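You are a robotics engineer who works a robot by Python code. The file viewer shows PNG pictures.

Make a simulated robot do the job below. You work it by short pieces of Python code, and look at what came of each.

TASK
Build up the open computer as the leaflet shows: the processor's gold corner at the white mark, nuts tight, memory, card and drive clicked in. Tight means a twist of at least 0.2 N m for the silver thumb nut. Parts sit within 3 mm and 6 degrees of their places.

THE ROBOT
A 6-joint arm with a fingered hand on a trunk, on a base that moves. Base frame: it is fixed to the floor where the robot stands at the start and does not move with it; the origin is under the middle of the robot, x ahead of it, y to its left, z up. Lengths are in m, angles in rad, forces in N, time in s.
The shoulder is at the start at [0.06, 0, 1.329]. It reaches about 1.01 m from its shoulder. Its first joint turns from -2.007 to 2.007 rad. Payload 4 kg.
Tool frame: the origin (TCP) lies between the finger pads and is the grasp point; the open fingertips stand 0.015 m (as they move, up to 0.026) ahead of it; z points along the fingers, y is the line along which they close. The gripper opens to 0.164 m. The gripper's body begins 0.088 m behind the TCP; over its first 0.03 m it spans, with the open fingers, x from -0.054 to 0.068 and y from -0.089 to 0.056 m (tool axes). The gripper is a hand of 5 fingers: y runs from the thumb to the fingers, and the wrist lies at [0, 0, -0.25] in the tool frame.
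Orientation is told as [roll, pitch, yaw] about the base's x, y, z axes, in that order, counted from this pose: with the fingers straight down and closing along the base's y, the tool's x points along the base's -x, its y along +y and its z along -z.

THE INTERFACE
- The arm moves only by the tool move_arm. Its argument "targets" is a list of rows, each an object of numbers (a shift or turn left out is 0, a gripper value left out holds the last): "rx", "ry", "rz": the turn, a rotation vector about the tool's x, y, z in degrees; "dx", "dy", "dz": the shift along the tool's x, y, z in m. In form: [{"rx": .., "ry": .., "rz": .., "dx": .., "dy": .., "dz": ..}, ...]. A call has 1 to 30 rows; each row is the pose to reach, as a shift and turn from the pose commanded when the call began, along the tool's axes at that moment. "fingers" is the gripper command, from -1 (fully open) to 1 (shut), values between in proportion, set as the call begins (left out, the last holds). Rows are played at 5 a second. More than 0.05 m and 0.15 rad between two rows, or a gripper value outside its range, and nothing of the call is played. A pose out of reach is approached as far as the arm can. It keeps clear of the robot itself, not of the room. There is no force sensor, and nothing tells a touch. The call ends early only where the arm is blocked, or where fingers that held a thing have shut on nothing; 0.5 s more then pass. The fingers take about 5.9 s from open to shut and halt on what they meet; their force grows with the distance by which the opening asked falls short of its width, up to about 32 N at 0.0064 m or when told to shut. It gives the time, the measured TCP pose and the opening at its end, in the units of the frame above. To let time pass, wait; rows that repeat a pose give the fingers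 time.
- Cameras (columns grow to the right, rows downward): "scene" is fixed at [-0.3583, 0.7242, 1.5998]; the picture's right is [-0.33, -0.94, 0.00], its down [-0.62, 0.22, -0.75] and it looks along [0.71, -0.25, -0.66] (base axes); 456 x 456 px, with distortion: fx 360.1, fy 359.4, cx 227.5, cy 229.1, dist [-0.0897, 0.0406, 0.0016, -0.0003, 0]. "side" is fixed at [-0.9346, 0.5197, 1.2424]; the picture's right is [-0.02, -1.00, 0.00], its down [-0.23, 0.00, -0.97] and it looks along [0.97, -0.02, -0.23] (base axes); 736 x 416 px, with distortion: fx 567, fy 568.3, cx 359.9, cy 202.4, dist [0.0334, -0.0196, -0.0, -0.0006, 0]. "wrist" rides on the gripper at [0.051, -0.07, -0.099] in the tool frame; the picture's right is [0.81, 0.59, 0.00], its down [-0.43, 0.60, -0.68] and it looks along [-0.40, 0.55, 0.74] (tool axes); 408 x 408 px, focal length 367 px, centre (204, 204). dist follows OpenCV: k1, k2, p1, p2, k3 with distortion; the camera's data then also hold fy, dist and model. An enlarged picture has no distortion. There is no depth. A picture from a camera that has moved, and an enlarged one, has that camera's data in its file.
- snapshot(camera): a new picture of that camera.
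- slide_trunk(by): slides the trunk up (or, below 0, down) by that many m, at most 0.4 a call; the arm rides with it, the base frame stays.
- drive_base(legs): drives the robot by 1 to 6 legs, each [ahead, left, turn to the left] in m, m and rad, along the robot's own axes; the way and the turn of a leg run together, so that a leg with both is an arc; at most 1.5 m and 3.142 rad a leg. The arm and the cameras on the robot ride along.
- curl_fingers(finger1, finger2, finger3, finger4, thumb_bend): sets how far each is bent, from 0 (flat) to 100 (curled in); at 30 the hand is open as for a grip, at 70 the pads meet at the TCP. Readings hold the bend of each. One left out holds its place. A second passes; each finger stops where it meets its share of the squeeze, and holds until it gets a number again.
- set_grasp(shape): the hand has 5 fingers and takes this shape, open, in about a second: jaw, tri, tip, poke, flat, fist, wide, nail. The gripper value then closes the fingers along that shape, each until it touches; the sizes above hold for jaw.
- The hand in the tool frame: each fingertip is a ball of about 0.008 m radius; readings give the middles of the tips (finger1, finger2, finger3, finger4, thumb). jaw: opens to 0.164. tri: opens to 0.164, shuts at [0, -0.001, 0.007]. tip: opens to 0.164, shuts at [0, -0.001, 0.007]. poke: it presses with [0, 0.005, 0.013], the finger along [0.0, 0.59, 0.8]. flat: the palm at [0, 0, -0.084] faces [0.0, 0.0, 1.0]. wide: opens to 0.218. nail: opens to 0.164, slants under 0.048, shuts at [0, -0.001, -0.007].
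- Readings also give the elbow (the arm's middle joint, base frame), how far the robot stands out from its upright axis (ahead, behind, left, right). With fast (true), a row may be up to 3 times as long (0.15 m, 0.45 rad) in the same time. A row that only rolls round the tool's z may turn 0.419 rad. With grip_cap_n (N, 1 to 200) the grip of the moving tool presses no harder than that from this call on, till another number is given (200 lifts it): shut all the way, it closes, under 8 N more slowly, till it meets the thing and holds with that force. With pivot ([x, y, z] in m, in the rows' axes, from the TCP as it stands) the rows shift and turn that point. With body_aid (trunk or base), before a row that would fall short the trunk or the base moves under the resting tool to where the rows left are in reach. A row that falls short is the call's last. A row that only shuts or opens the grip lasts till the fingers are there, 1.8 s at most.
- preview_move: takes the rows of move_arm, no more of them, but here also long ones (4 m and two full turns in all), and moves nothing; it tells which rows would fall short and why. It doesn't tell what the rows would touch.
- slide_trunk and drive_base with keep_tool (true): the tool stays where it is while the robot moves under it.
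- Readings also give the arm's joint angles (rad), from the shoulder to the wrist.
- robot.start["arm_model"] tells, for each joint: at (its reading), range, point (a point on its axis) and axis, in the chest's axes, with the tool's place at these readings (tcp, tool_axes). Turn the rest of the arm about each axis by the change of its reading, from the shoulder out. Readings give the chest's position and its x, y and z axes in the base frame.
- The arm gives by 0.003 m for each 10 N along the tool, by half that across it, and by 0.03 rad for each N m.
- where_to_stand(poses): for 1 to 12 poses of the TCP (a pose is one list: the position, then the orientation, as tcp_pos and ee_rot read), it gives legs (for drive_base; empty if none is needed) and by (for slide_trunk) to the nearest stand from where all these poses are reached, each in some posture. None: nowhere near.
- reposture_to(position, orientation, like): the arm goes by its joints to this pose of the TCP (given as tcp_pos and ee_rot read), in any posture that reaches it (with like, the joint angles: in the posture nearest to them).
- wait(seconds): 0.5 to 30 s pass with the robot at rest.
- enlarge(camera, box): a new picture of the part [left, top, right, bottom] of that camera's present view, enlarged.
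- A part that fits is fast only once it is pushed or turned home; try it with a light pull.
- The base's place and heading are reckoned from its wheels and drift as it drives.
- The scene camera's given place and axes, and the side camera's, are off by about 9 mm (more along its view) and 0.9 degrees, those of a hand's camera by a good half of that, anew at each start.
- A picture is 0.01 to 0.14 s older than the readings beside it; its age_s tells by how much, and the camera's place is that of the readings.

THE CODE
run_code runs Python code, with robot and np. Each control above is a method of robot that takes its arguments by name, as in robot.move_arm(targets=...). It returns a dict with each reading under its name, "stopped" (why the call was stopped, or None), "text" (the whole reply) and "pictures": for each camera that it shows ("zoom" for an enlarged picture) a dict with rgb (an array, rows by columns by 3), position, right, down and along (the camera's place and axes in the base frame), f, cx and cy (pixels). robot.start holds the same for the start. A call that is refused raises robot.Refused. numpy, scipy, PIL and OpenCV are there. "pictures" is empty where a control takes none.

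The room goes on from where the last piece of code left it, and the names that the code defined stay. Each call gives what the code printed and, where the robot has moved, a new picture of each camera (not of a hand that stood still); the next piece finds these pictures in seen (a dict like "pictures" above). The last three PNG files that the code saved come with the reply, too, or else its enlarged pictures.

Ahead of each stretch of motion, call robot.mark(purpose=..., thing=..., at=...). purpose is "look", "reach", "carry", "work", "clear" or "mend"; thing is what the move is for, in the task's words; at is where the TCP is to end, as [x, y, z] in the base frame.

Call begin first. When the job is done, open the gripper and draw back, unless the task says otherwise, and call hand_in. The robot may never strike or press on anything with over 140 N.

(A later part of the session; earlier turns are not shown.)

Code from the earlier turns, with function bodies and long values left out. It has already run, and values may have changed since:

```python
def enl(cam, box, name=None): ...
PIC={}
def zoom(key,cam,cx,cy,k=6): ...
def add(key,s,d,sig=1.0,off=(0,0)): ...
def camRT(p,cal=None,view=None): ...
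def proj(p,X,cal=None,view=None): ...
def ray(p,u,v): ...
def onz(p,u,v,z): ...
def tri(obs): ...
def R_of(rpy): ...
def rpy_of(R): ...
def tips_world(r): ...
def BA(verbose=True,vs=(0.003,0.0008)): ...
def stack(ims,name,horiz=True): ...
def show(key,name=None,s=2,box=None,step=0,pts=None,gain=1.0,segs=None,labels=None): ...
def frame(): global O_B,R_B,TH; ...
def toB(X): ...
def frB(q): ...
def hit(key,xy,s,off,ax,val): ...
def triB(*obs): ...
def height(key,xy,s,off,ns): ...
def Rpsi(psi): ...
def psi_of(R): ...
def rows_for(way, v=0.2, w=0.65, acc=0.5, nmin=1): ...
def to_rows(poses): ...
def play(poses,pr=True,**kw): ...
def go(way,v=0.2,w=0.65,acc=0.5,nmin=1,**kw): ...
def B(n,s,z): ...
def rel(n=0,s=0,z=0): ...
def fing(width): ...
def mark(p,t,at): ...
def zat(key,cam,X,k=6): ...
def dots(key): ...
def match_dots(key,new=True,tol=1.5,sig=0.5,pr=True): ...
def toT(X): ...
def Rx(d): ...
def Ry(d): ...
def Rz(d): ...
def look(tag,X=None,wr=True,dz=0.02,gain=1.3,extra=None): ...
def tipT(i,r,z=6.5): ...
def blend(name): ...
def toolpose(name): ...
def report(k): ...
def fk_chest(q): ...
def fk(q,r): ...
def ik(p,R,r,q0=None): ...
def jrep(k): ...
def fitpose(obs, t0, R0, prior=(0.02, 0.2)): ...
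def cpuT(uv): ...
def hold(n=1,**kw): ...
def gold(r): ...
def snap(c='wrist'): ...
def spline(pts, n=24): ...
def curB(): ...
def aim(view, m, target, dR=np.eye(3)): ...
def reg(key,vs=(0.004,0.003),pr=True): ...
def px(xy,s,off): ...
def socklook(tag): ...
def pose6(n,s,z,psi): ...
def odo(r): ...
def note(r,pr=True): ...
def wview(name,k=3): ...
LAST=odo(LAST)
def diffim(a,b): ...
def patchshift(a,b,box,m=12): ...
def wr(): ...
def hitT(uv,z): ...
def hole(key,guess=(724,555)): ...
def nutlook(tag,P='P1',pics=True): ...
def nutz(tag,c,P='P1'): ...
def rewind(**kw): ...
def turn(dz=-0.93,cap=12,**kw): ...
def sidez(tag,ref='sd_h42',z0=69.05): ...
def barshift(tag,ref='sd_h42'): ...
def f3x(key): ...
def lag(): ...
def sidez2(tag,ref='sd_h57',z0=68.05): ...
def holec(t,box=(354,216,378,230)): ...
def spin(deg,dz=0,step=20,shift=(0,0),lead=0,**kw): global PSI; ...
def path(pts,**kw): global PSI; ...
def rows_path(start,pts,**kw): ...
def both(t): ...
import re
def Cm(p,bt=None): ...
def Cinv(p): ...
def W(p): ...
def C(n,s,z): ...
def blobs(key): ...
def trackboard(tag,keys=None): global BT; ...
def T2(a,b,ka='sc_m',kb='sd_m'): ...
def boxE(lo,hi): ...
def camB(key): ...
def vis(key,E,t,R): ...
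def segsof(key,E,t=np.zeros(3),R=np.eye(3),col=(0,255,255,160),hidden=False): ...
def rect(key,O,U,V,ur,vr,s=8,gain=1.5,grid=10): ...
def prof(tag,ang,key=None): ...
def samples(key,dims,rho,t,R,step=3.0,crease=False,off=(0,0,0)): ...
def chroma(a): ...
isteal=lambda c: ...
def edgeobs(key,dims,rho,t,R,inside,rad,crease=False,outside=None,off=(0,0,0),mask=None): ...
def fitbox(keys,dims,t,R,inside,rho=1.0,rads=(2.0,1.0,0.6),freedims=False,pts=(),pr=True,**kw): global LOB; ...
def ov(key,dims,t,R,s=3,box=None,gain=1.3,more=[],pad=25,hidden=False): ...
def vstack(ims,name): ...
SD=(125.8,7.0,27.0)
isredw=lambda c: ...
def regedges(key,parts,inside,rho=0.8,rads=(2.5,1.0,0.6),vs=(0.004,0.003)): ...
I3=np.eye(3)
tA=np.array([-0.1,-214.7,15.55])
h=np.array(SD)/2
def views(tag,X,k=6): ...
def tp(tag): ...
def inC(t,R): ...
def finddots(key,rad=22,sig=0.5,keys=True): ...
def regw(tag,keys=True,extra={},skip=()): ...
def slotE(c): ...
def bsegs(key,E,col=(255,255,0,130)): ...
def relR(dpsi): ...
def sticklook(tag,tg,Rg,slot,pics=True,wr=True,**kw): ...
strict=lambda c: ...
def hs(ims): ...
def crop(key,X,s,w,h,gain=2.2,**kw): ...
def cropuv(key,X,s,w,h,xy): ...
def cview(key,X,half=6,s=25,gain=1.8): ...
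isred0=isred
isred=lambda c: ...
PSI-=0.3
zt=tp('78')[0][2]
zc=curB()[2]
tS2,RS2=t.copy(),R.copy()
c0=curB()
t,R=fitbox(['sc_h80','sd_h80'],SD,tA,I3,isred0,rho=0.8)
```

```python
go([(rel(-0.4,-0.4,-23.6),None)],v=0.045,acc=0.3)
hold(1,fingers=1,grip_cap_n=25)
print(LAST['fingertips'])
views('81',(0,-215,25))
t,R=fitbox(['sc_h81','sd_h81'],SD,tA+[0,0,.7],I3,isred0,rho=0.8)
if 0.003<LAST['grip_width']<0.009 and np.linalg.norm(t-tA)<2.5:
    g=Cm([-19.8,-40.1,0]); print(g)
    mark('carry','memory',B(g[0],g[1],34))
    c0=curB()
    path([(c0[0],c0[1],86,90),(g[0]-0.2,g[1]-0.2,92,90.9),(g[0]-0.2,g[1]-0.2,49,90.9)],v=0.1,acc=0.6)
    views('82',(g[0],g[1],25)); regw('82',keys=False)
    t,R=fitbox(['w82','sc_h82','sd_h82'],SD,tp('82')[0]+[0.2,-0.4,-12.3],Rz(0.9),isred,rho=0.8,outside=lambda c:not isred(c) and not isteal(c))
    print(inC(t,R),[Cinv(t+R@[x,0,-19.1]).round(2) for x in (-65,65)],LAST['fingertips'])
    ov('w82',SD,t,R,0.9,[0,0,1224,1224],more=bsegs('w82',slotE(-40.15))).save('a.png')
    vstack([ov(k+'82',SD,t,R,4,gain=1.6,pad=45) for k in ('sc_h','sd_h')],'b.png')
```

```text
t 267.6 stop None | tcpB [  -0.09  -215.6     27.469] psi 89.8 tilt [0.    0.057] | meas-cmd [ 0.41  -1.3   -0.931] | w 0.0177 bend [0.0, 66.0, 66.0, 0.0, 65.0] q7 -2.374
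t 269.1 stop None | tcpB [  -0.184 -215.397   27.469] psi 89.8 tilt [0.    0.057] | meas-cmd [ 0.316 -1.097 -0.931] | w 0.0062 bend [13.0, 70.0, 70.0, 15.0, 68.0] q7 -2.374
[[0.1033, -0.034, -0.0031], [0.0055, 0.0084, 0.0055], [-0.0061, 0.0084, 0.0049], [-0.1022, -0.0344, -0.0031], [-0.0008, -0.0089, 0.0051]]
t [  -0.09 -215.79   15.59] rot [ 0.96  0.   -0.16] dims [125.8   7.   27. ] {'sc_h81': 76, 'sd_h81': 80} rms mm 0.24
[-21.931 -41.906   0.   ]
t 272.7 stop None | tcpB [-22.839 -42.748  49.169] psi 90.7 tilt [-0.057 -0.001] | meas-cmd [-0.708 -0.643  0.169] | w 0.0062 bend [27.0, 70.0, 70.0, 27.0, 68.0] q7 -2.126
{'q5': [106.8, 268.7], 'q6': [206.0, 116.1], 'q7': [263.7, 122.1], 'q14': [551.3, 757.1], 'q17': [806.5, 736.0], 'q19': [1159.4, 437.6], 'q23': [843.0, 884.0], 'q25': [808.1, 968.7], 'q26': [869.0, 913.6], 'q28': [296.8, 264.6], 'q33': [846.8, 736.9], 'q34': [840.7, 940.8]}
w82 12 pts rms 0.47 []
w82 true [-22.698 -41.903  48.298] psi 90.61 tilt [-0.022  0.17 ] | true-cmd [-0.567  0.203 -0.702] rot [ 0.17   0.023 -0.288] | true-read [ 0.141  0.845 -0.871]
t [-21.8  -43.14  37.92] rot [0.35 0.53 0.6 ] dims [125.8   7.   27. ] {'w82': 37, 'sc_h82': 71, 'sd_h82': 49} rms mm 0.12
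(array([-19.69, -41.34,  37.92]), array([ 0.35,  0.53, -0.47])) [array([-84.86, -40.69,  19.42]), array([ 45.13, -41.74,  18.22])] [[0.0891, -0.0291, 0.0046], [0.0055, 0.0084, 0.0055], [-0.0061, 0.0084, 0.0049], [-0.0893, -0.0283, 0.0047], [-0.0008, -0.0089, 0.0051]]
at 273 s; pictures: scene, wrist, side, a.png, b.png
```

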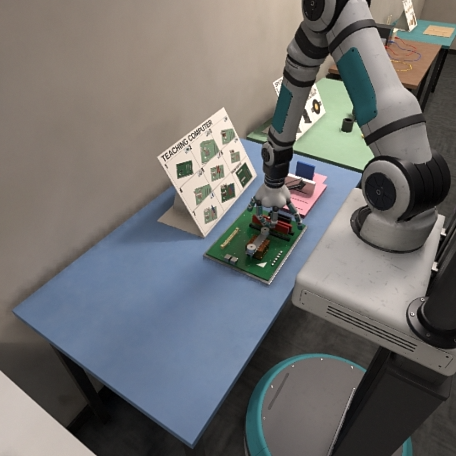

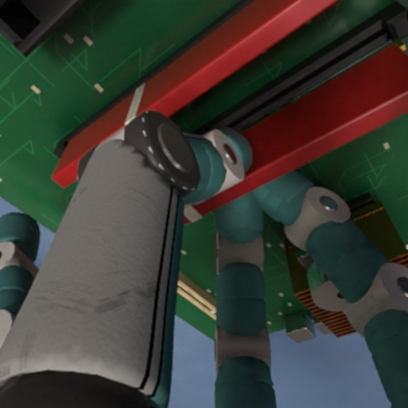

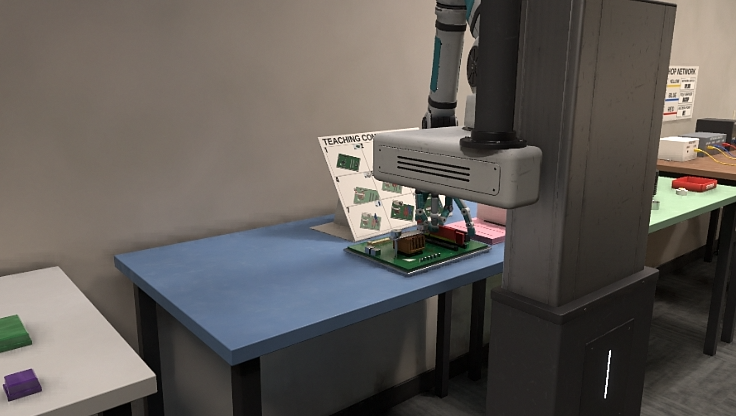

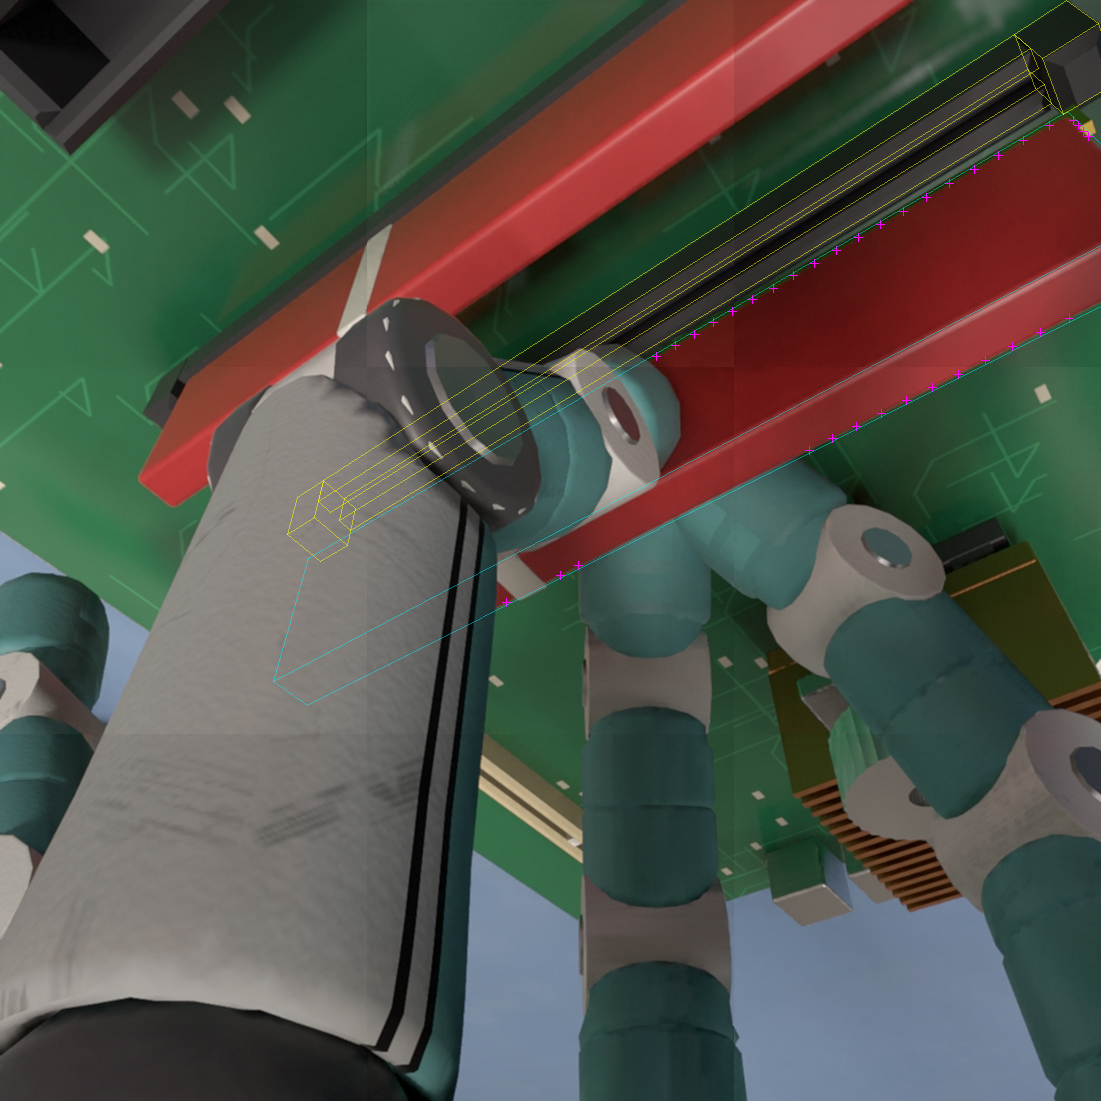

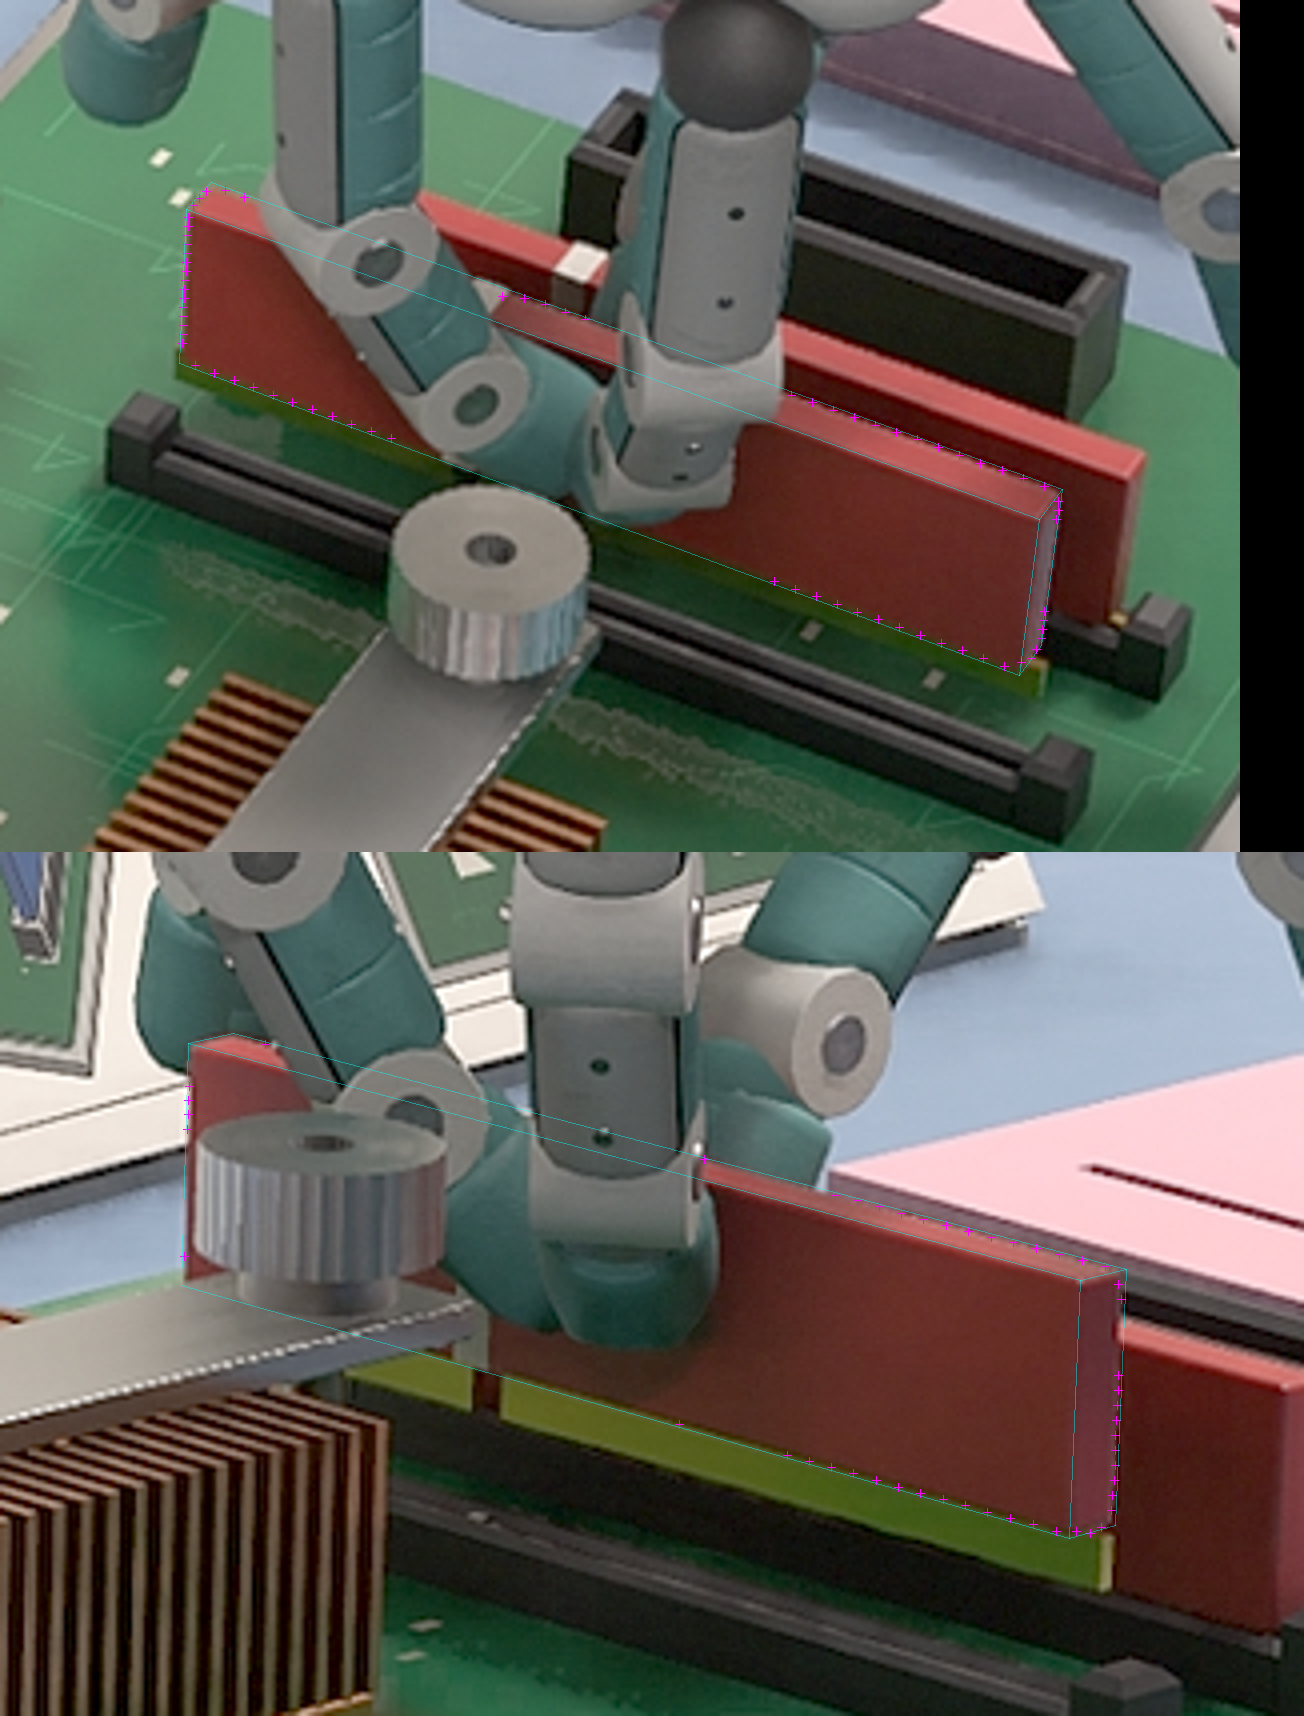

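```python
Rn=relR(0.4)
go([(rel(0.25,1.0,-4.5),Rn),(rel(0.25,1.0,-16.5),None)],v=0.013,acc=0.3); PSI+=0.4
t,R=sticklook('83',Cm([-19.7,-40.15,26.5]),Rz(1.0),-40.15,keys=False)
print([Cinv(t+R@[x,0,-19.1]).round(2) for x in (-65,65)])
vstack([hs([crop(k,Cm([n,-40.15,9]),12,50,40) for n in (44,0,-84)]) for k in ('sd_h83','sc_h83')],'c.png')
```

```text
t 274.5 stop None | tcpB [-21.82  -39.72   35.469] psi 91.1 tilt [-0.058  0.056] | meas-cmd [0.061 1.386 2.969] | w 0.0062 bend [27.0, 70.0, 70.0, 27.0, 68.0] q7 -2.129
{'q5': [61.5, 298.9], 'q6': [165.9, 138.9], 'q7': [228.5, 145.6], 'q14': [541.2, 805.1], 'q16': [830.9, 670.9], 'q17': [805.4, 784.0], 'q19': [1183.0, 483.8], 'q22': [642.2, 930.6], 'q23': [841.6, 931.5], 'q26': [868.1, 960.8], 'q28': [265.7, 296.1], 'q33': [847.7, 785.1], 'q34': [838.2, 987.4]}
w83 13 pts rms 1.13 [('q14', np.float64(3.7))]
w83 true [-22.93  -40.318  35.481] psi 91.14 tilt [-0.06   0.129] | true-cmd [-1.049  0.788  2.981] rot [ 0.129  0.06  -0.162] | true-read [-1.11  -0.598  0.012]
t [-21.97 -41.44  25.8 ] rot [ 0.05 -0.01  0.99] dims [125.8   7.   27. ] {'w83': 33, 'sc_h83': 57, 'sd_h83': 47} rms mm 0.17
in board frame (array([-19.83, -39.63,  25.8 ]), array([ 0.05, -0.01, -0.07])) blade bottom z at ends [np.float64(6.48), np.float64(6.52)]
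[array([-84.83, -39.53,   6.68]), array([ 45.17, -39.7 ,   6.72])]
at 274 s; pictures: scene, wrist, side, a.png, b.png, c.png
```

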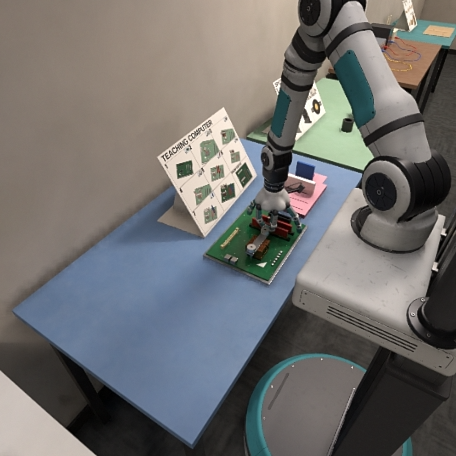

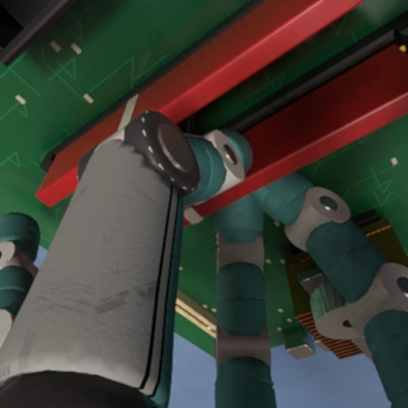

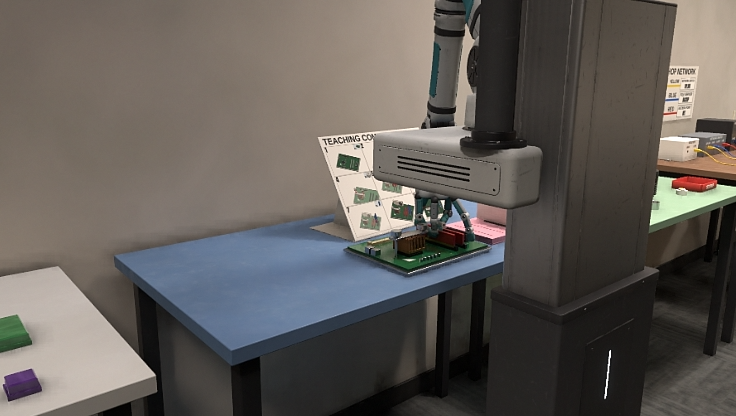

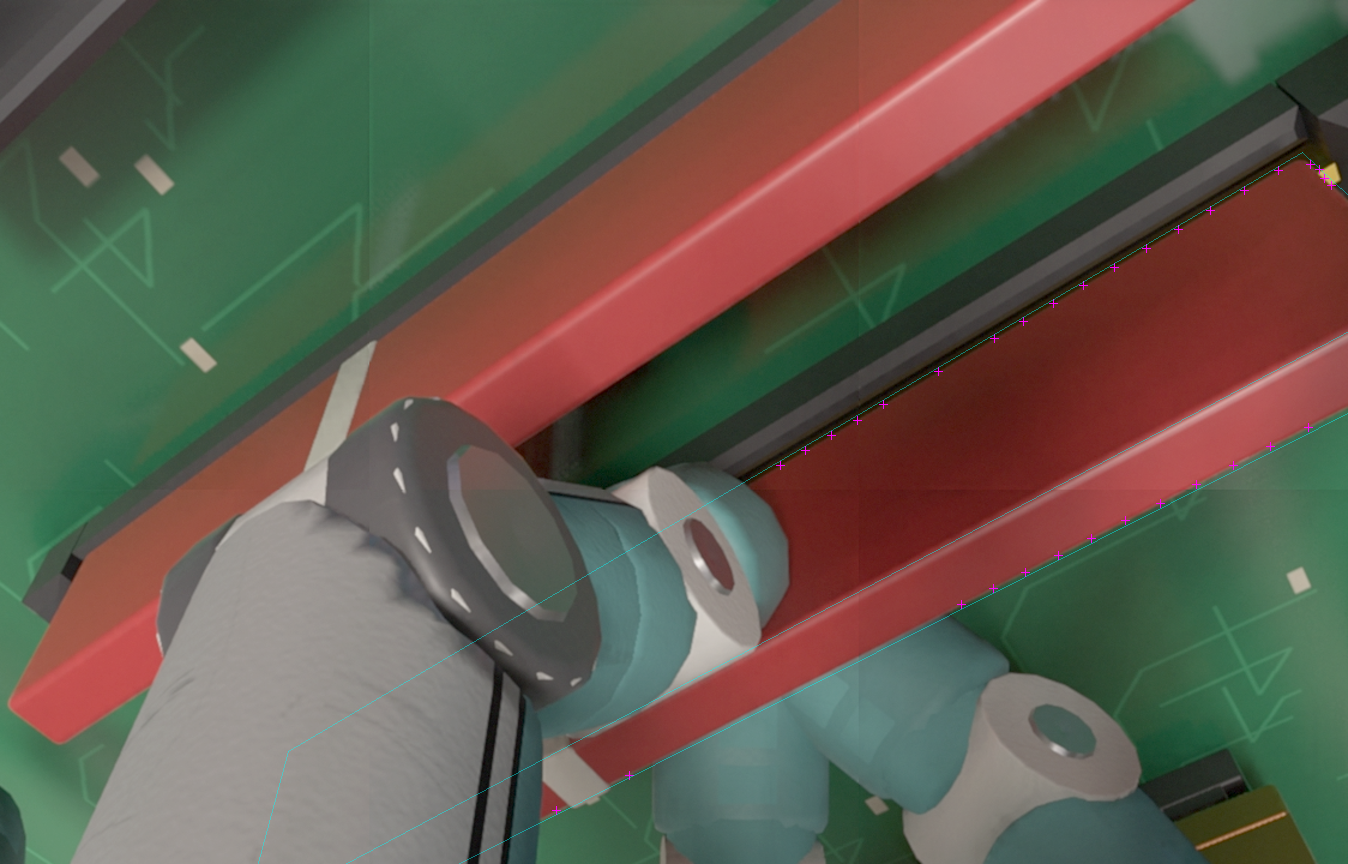

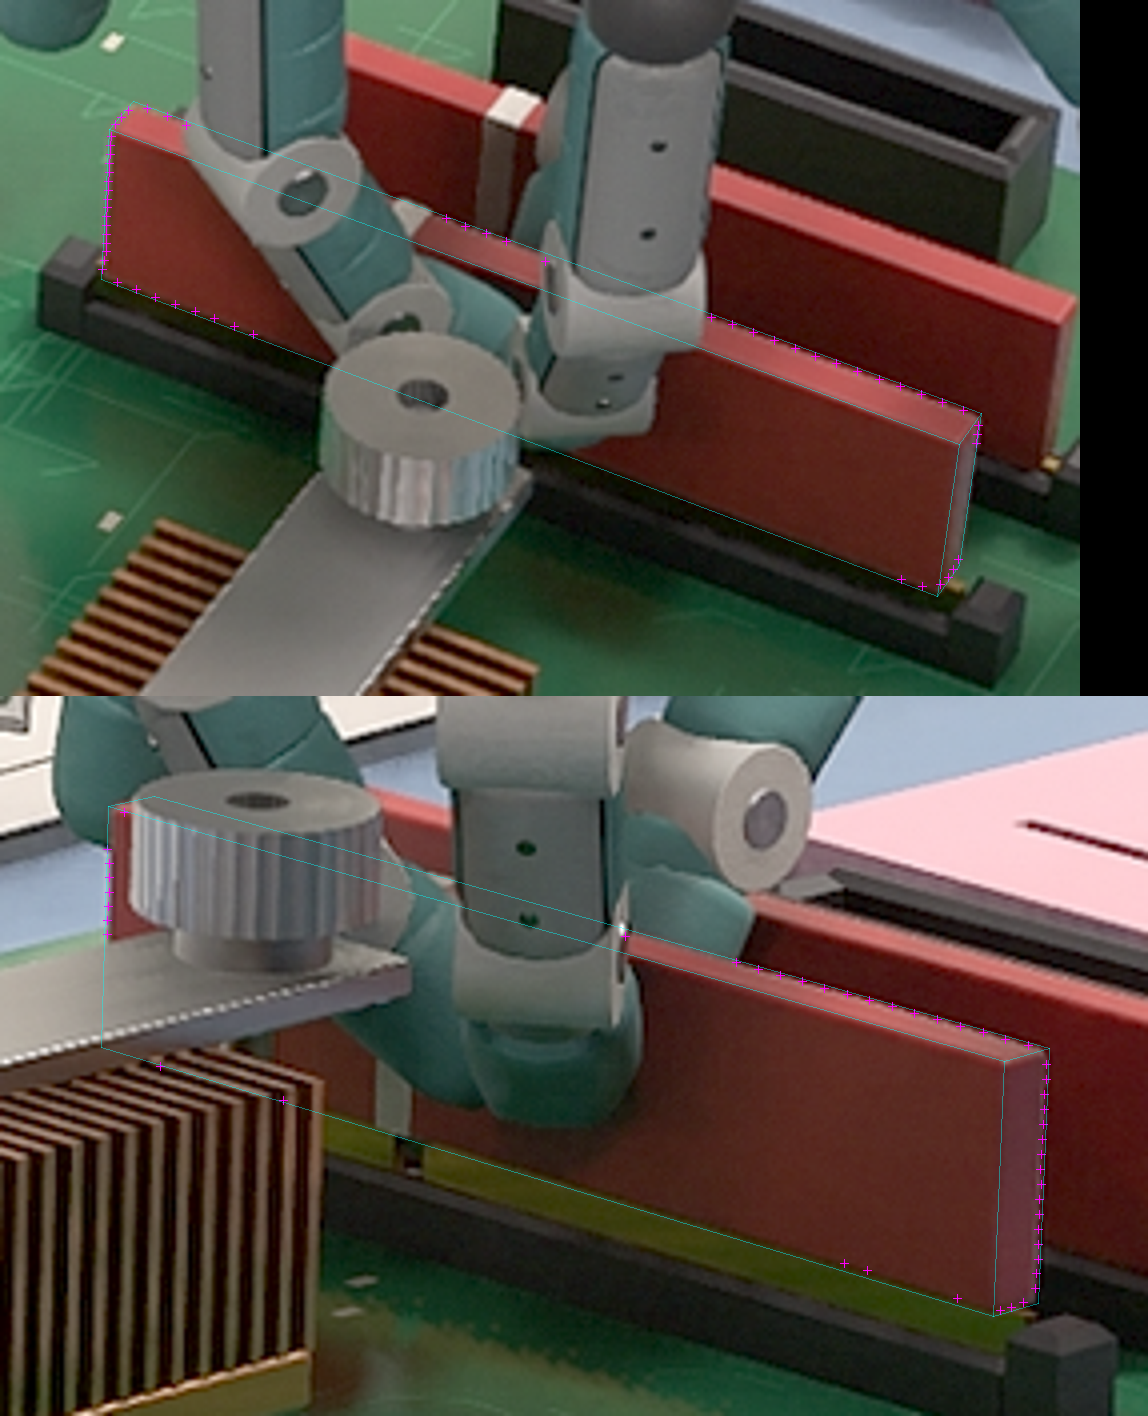

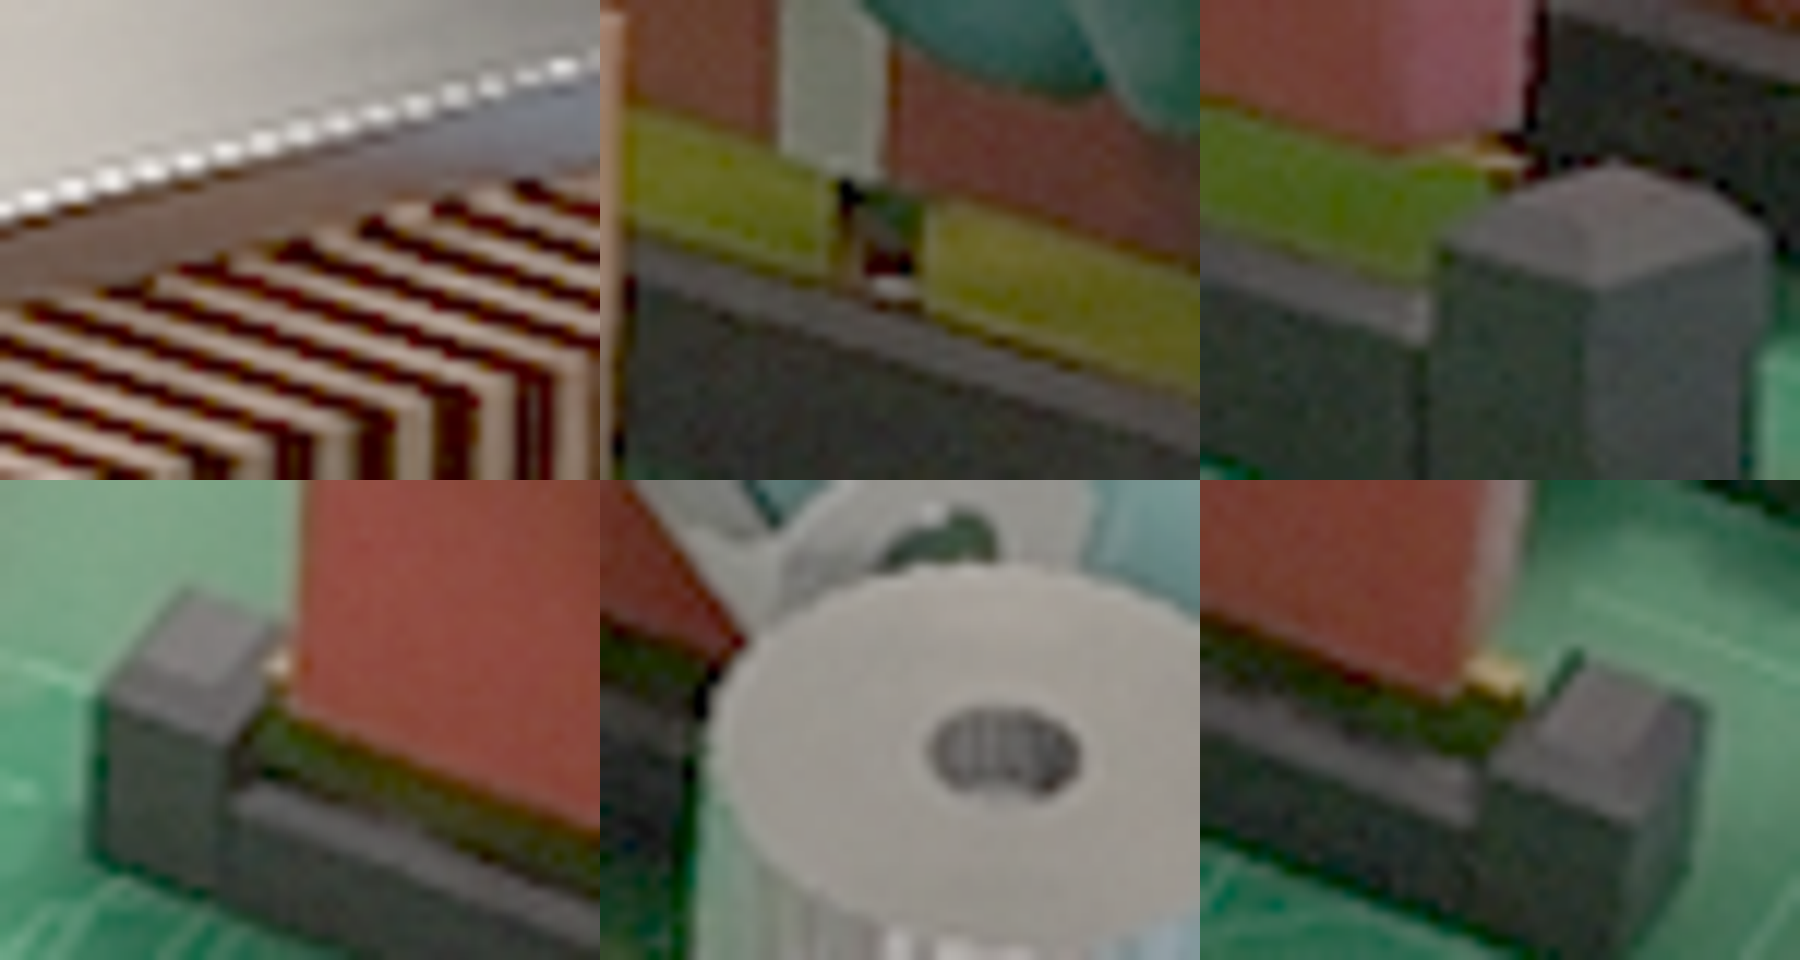

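```python
mark('work','memory',W(Cm([-19.7,-39.2,30.5])))
go([(rel(0.3,-0.5,-1),None),(rel(0.3,-0.5,-12.5),None)],v=0.009,acc=0.2,fingers=1,grip_cap_n=32)
print(LAST['fingertips'])
t,R=sticklook('84',Cm([-19.7,-40.15,22.5]),Rz(1.0),-40.15,keys=False,skip=('q14',))
print([Cinv(t+R@[x,0,-19.1]).round(2) for x in (-65,65)])
vstack([hs([crop(k,Cm([n,-40.15,9]),12,50,40) for n in (44,0,-84)]) for k in ('sd_h84','sc_h84')],'c.png')
```

```text
t 276.4 stop None | tcpB [-22.32  -39.703  30.769] psi 91.0 tilt [ 0.116 -0.055] | meas-cmd [-0.739  1.902 10.769] | w 0.007 bend [27.0, 70.0, 70.0, 27.0, 68.0] q7 -2.129
[[0.0891, -0.0291, 0.0046], [0.0055, 0.0084, 0.0055], [-0.0054, 0.0082, 0.0064], [-0.0893, -0.0283, 0.0047], [0.0007, -0.0078, 0.0044]]
{'q5': [50.8, 321.5], 'q6': [157.0, 158.9], 'q7': [221.4, 165.7], 'q16': [840.3, 696.1], 'q17': [813.4, 808.7], 'q22': [646.0, 954.0], 'q23': [849.2, 955.3], 'q26': [875.9, 984.2], 'q28': [260.6, 318.8], 'q33': [856.2, 810.0], 'q34': [845.2, 1010.4]}
w84 11 pts rms 0.52 []
w84 true [-22.56  -40.774  29.614] psi 91.08 tilt [0.14 0.09] | true-cmd [-0.979  0.832  9.614] rot [ 0.09  -0.14  -0.223] | true-read [-0.24  -1.071 -1.155]
t [-21.94 -41.69  21.5 ] rot [-1.1  -0.09  1.02] dims [125.8   7.   27. ] {'w84': 33, 'sc_h84': 51, 'sd_h84': 31} rms mm 0.12
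in board frame (array([-19.81, -39.89,  21.5 ]), array([-1.1 , -0.08, -0.04])) blade bottom z at ends [np.float64(2.12), np.float64(2.29)]
[array([-84.78, -40.21,   2.32]), array([ 45.22, -40.3 ,   2.49])]
at 276 s; pictures: scene, wrist, side, a.png, b.png, c.png
```

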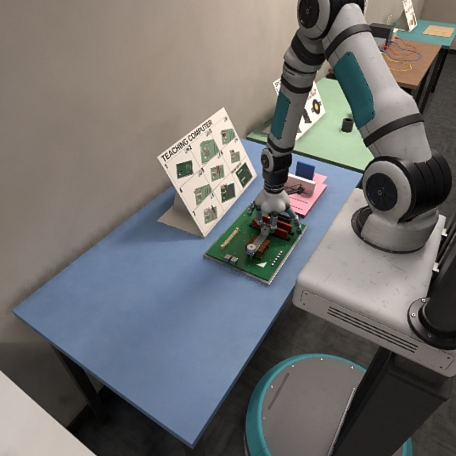

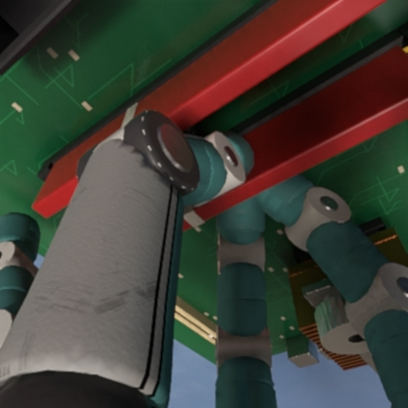

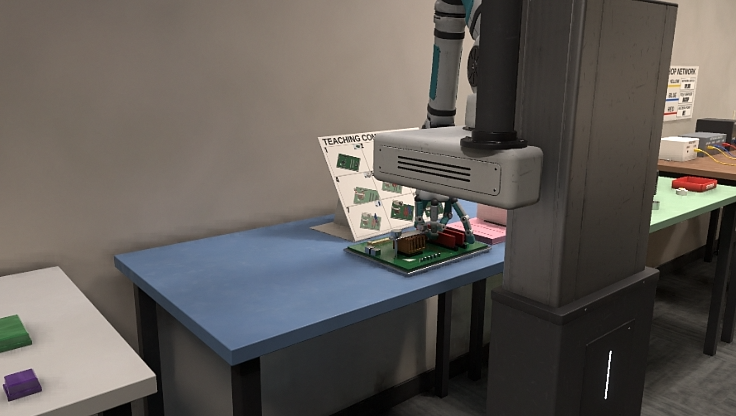

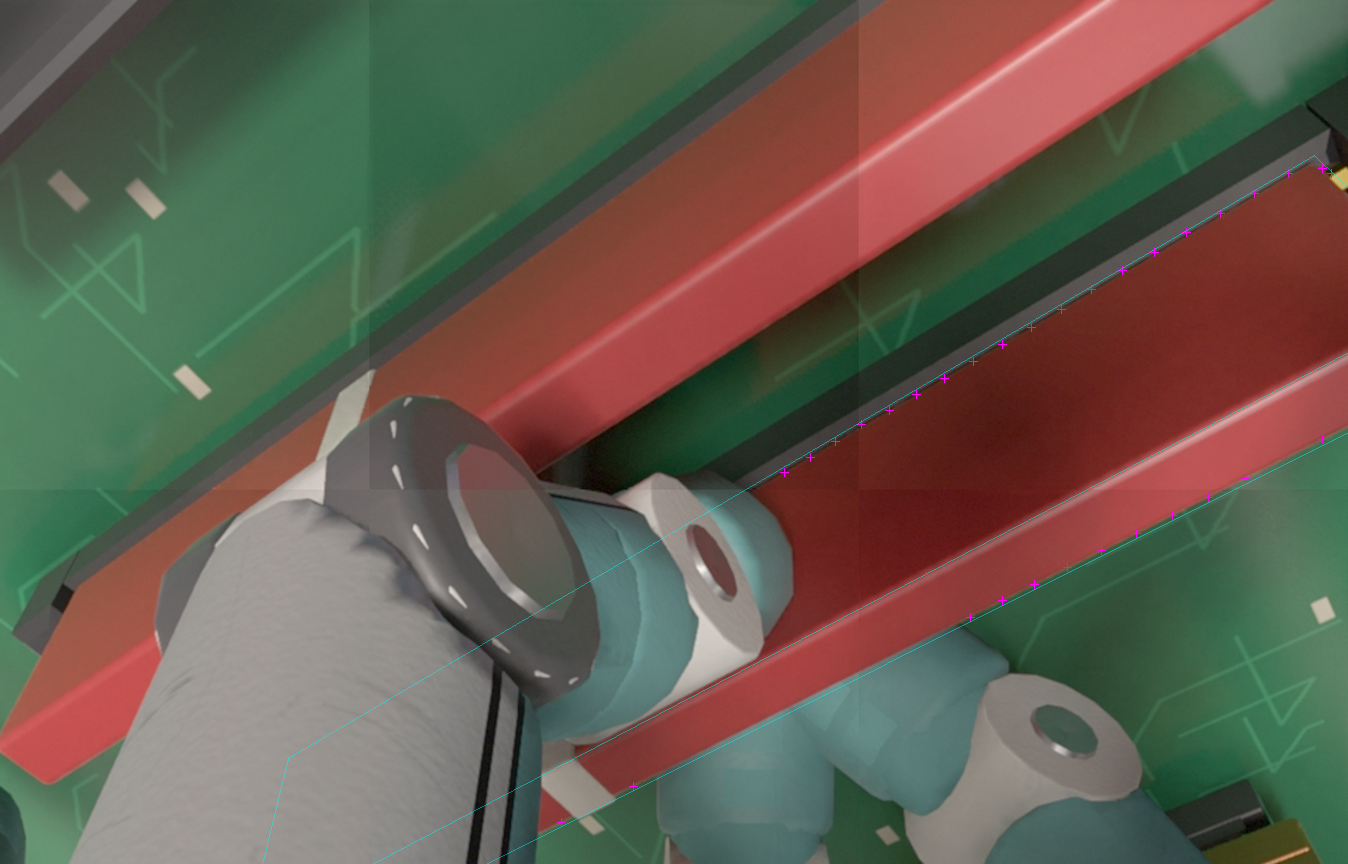

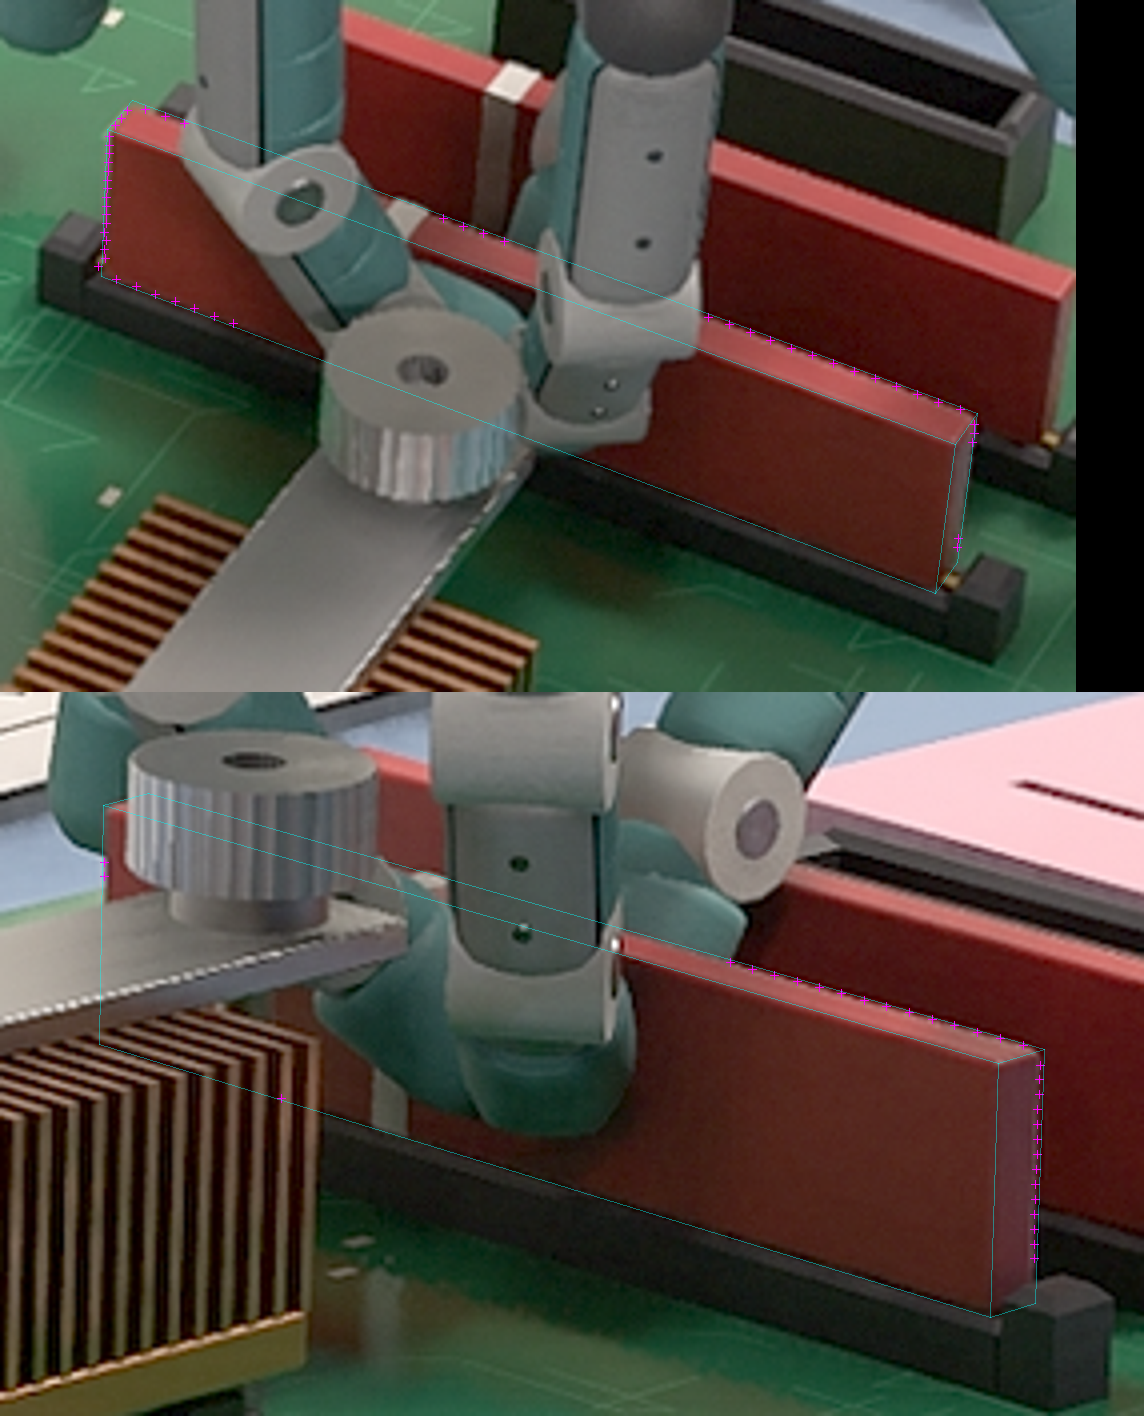

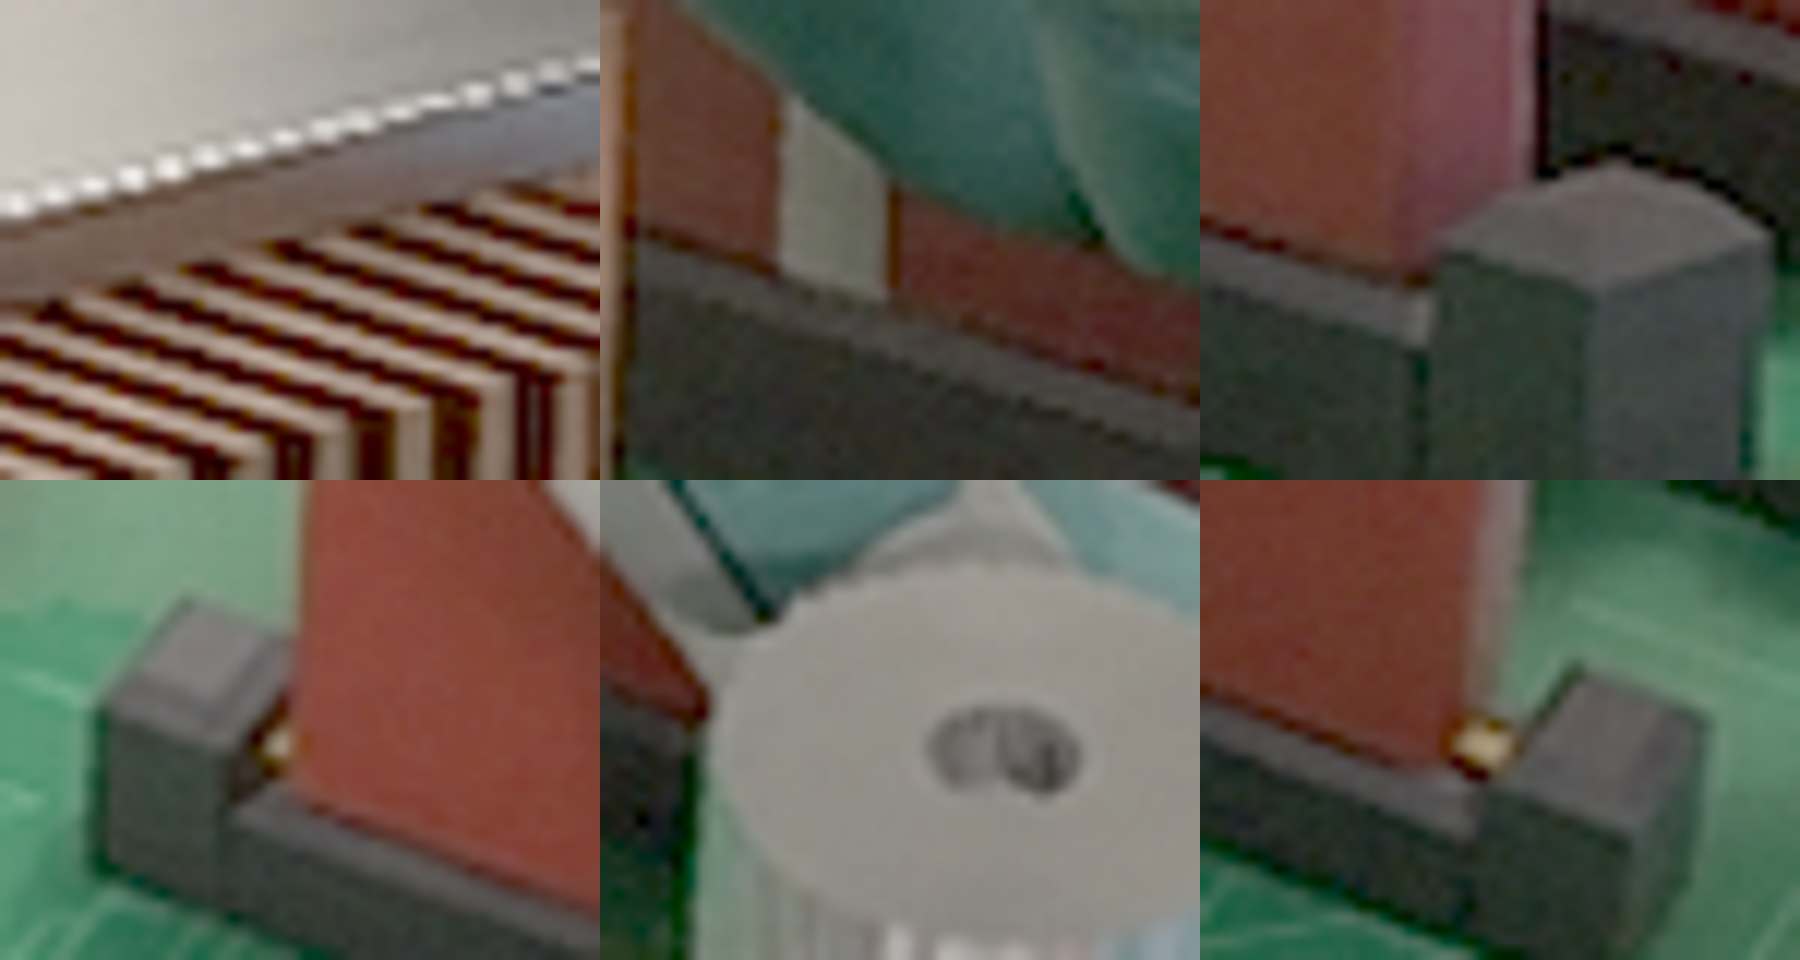

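```python
go([(rel(-0.3,0.3,14.2),None)],v=0.02,acc=0.3)
t,R=sticklook('85',t,R,-40.15,pics=False,keys=False,skip=('q14',))
tS1,RS1=t.copy(),R.copy()
fitbox(['w85','sc_h85','sd_h85'],SD,tS2,RS2,isred,rho=0.8,rads=(1,0.7),outside=lambda c:not isred(c) and not isteal(c))
zat('sc_c','scene',B(0,-320,35),6)
iswhite=lambda c:True
CD=(129,14.6,49.6); tC_=np.array([-0.3,-314.2,33.2]); hc=np.array(CD)/2
LOB=[]
stack([ov('sc_c',CD,tC_,I3,4,pad=15),ov('sd_t',CD,tC_,I3,3.5,pad=15)],'a.png')
print([(k,PIC[k]['rgb'].shape,camB(k).round()) for k in PIC if k.startswith('w0') or k in ('w1','w2')])
print([k for k in PIC if not re.match(r'(w\d|s[cd]_[hp]|sc_tb)',k)])
stack([show(k,None,1.5,gain=1.4) for k in ('w0_a','w0_b','w0_c')],'b.png')
```

```text
t 277.9 stop None | tcpB [-21.775 -40.782  32.769] psi 91.0 tilt [-0.232  0.168] | meas-cmd [ 0.107  0.524 -1.431] | w 0.0067 bend [27.0, 70.0, 70.0, 27.0, 68.0] q7 -2.128
{'q5': [52.6, 313.1], 'q6': [158.4, 150.8], 'q7': [222.2, 157.5], 'q16': [836.0, 685.6], 'q17': [809.9, 798.6], 'q19': [1194.5, 497.2], 'q22': [644.5, 945.4], 'q23': [845.8, 945.7], 'q26': [872.6, 974.5], 'q28': [260.9, 310.0], 'q33': [852.5, 799.7], 'q34': [842.1, 1001.1]}
w85 12 pts rms 0.47 []
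w85 true [-22.627 -40.464  31.846] psi 91.08 tilt [-0.139  0.198] | true-cmd [-0.746  0.842 -2.354] rot [ 0.198  0.139 -0.215] | true-read [-0.853  0.318 -0.923]
t [-21.92 -41.43  21.81] rot [-1.41  0.12  0.98] dims [125.8   7.   27. ] {'w85': 33, 'sc_h85': 50, 'sd_h85': 33} rms mm 0.13
in board frame (array([-19.78, -39.63,  21.81]), array([-1.41,  0.13, -0.09])) blade bottom z at ends [np.float64(2.66), np.float64(2.37)]
t [-21.31 -75.13  21.63] rot [0.93 0.13 0.96] dims [125.8   7.   27. ] {'w85': 72, 'sc_h85': 39, 'sd_h85': 41} rms mm 0.13
[('w0_a', (408, 408, 3), array([-317., -452.,  393.])), ('w0_b', (408, 408, 3), array([-317., -452.,  393.])), ('w0_c', (408, 408, 3), array([-317., -452.,  393.])), ('w0_d', (408, 408, 3), array([-317., -452.,  393.])), ('w1', (1224, 1224, 3), array([ -42., -512.,  224.])), ('w2', (1224, 1224, 3), array([ -36., -529.,  153.]))]
['sc_b1', 'sc_b2', 'sc_t', 'sd_b1', 'sd_b2', 'sd_t', 'sc_c', 'sd_c', 'sc_n1', 'sc_n2', 'sd_n', 'sc_full', 'sd_full', 'T', 'sc_full2', 'sd_full2', 'sd_n2', 'sd_k63', 'sc_m', 'sd_m']
at 278 s; pictures: scene, wrist, side, a.png, b.png
```

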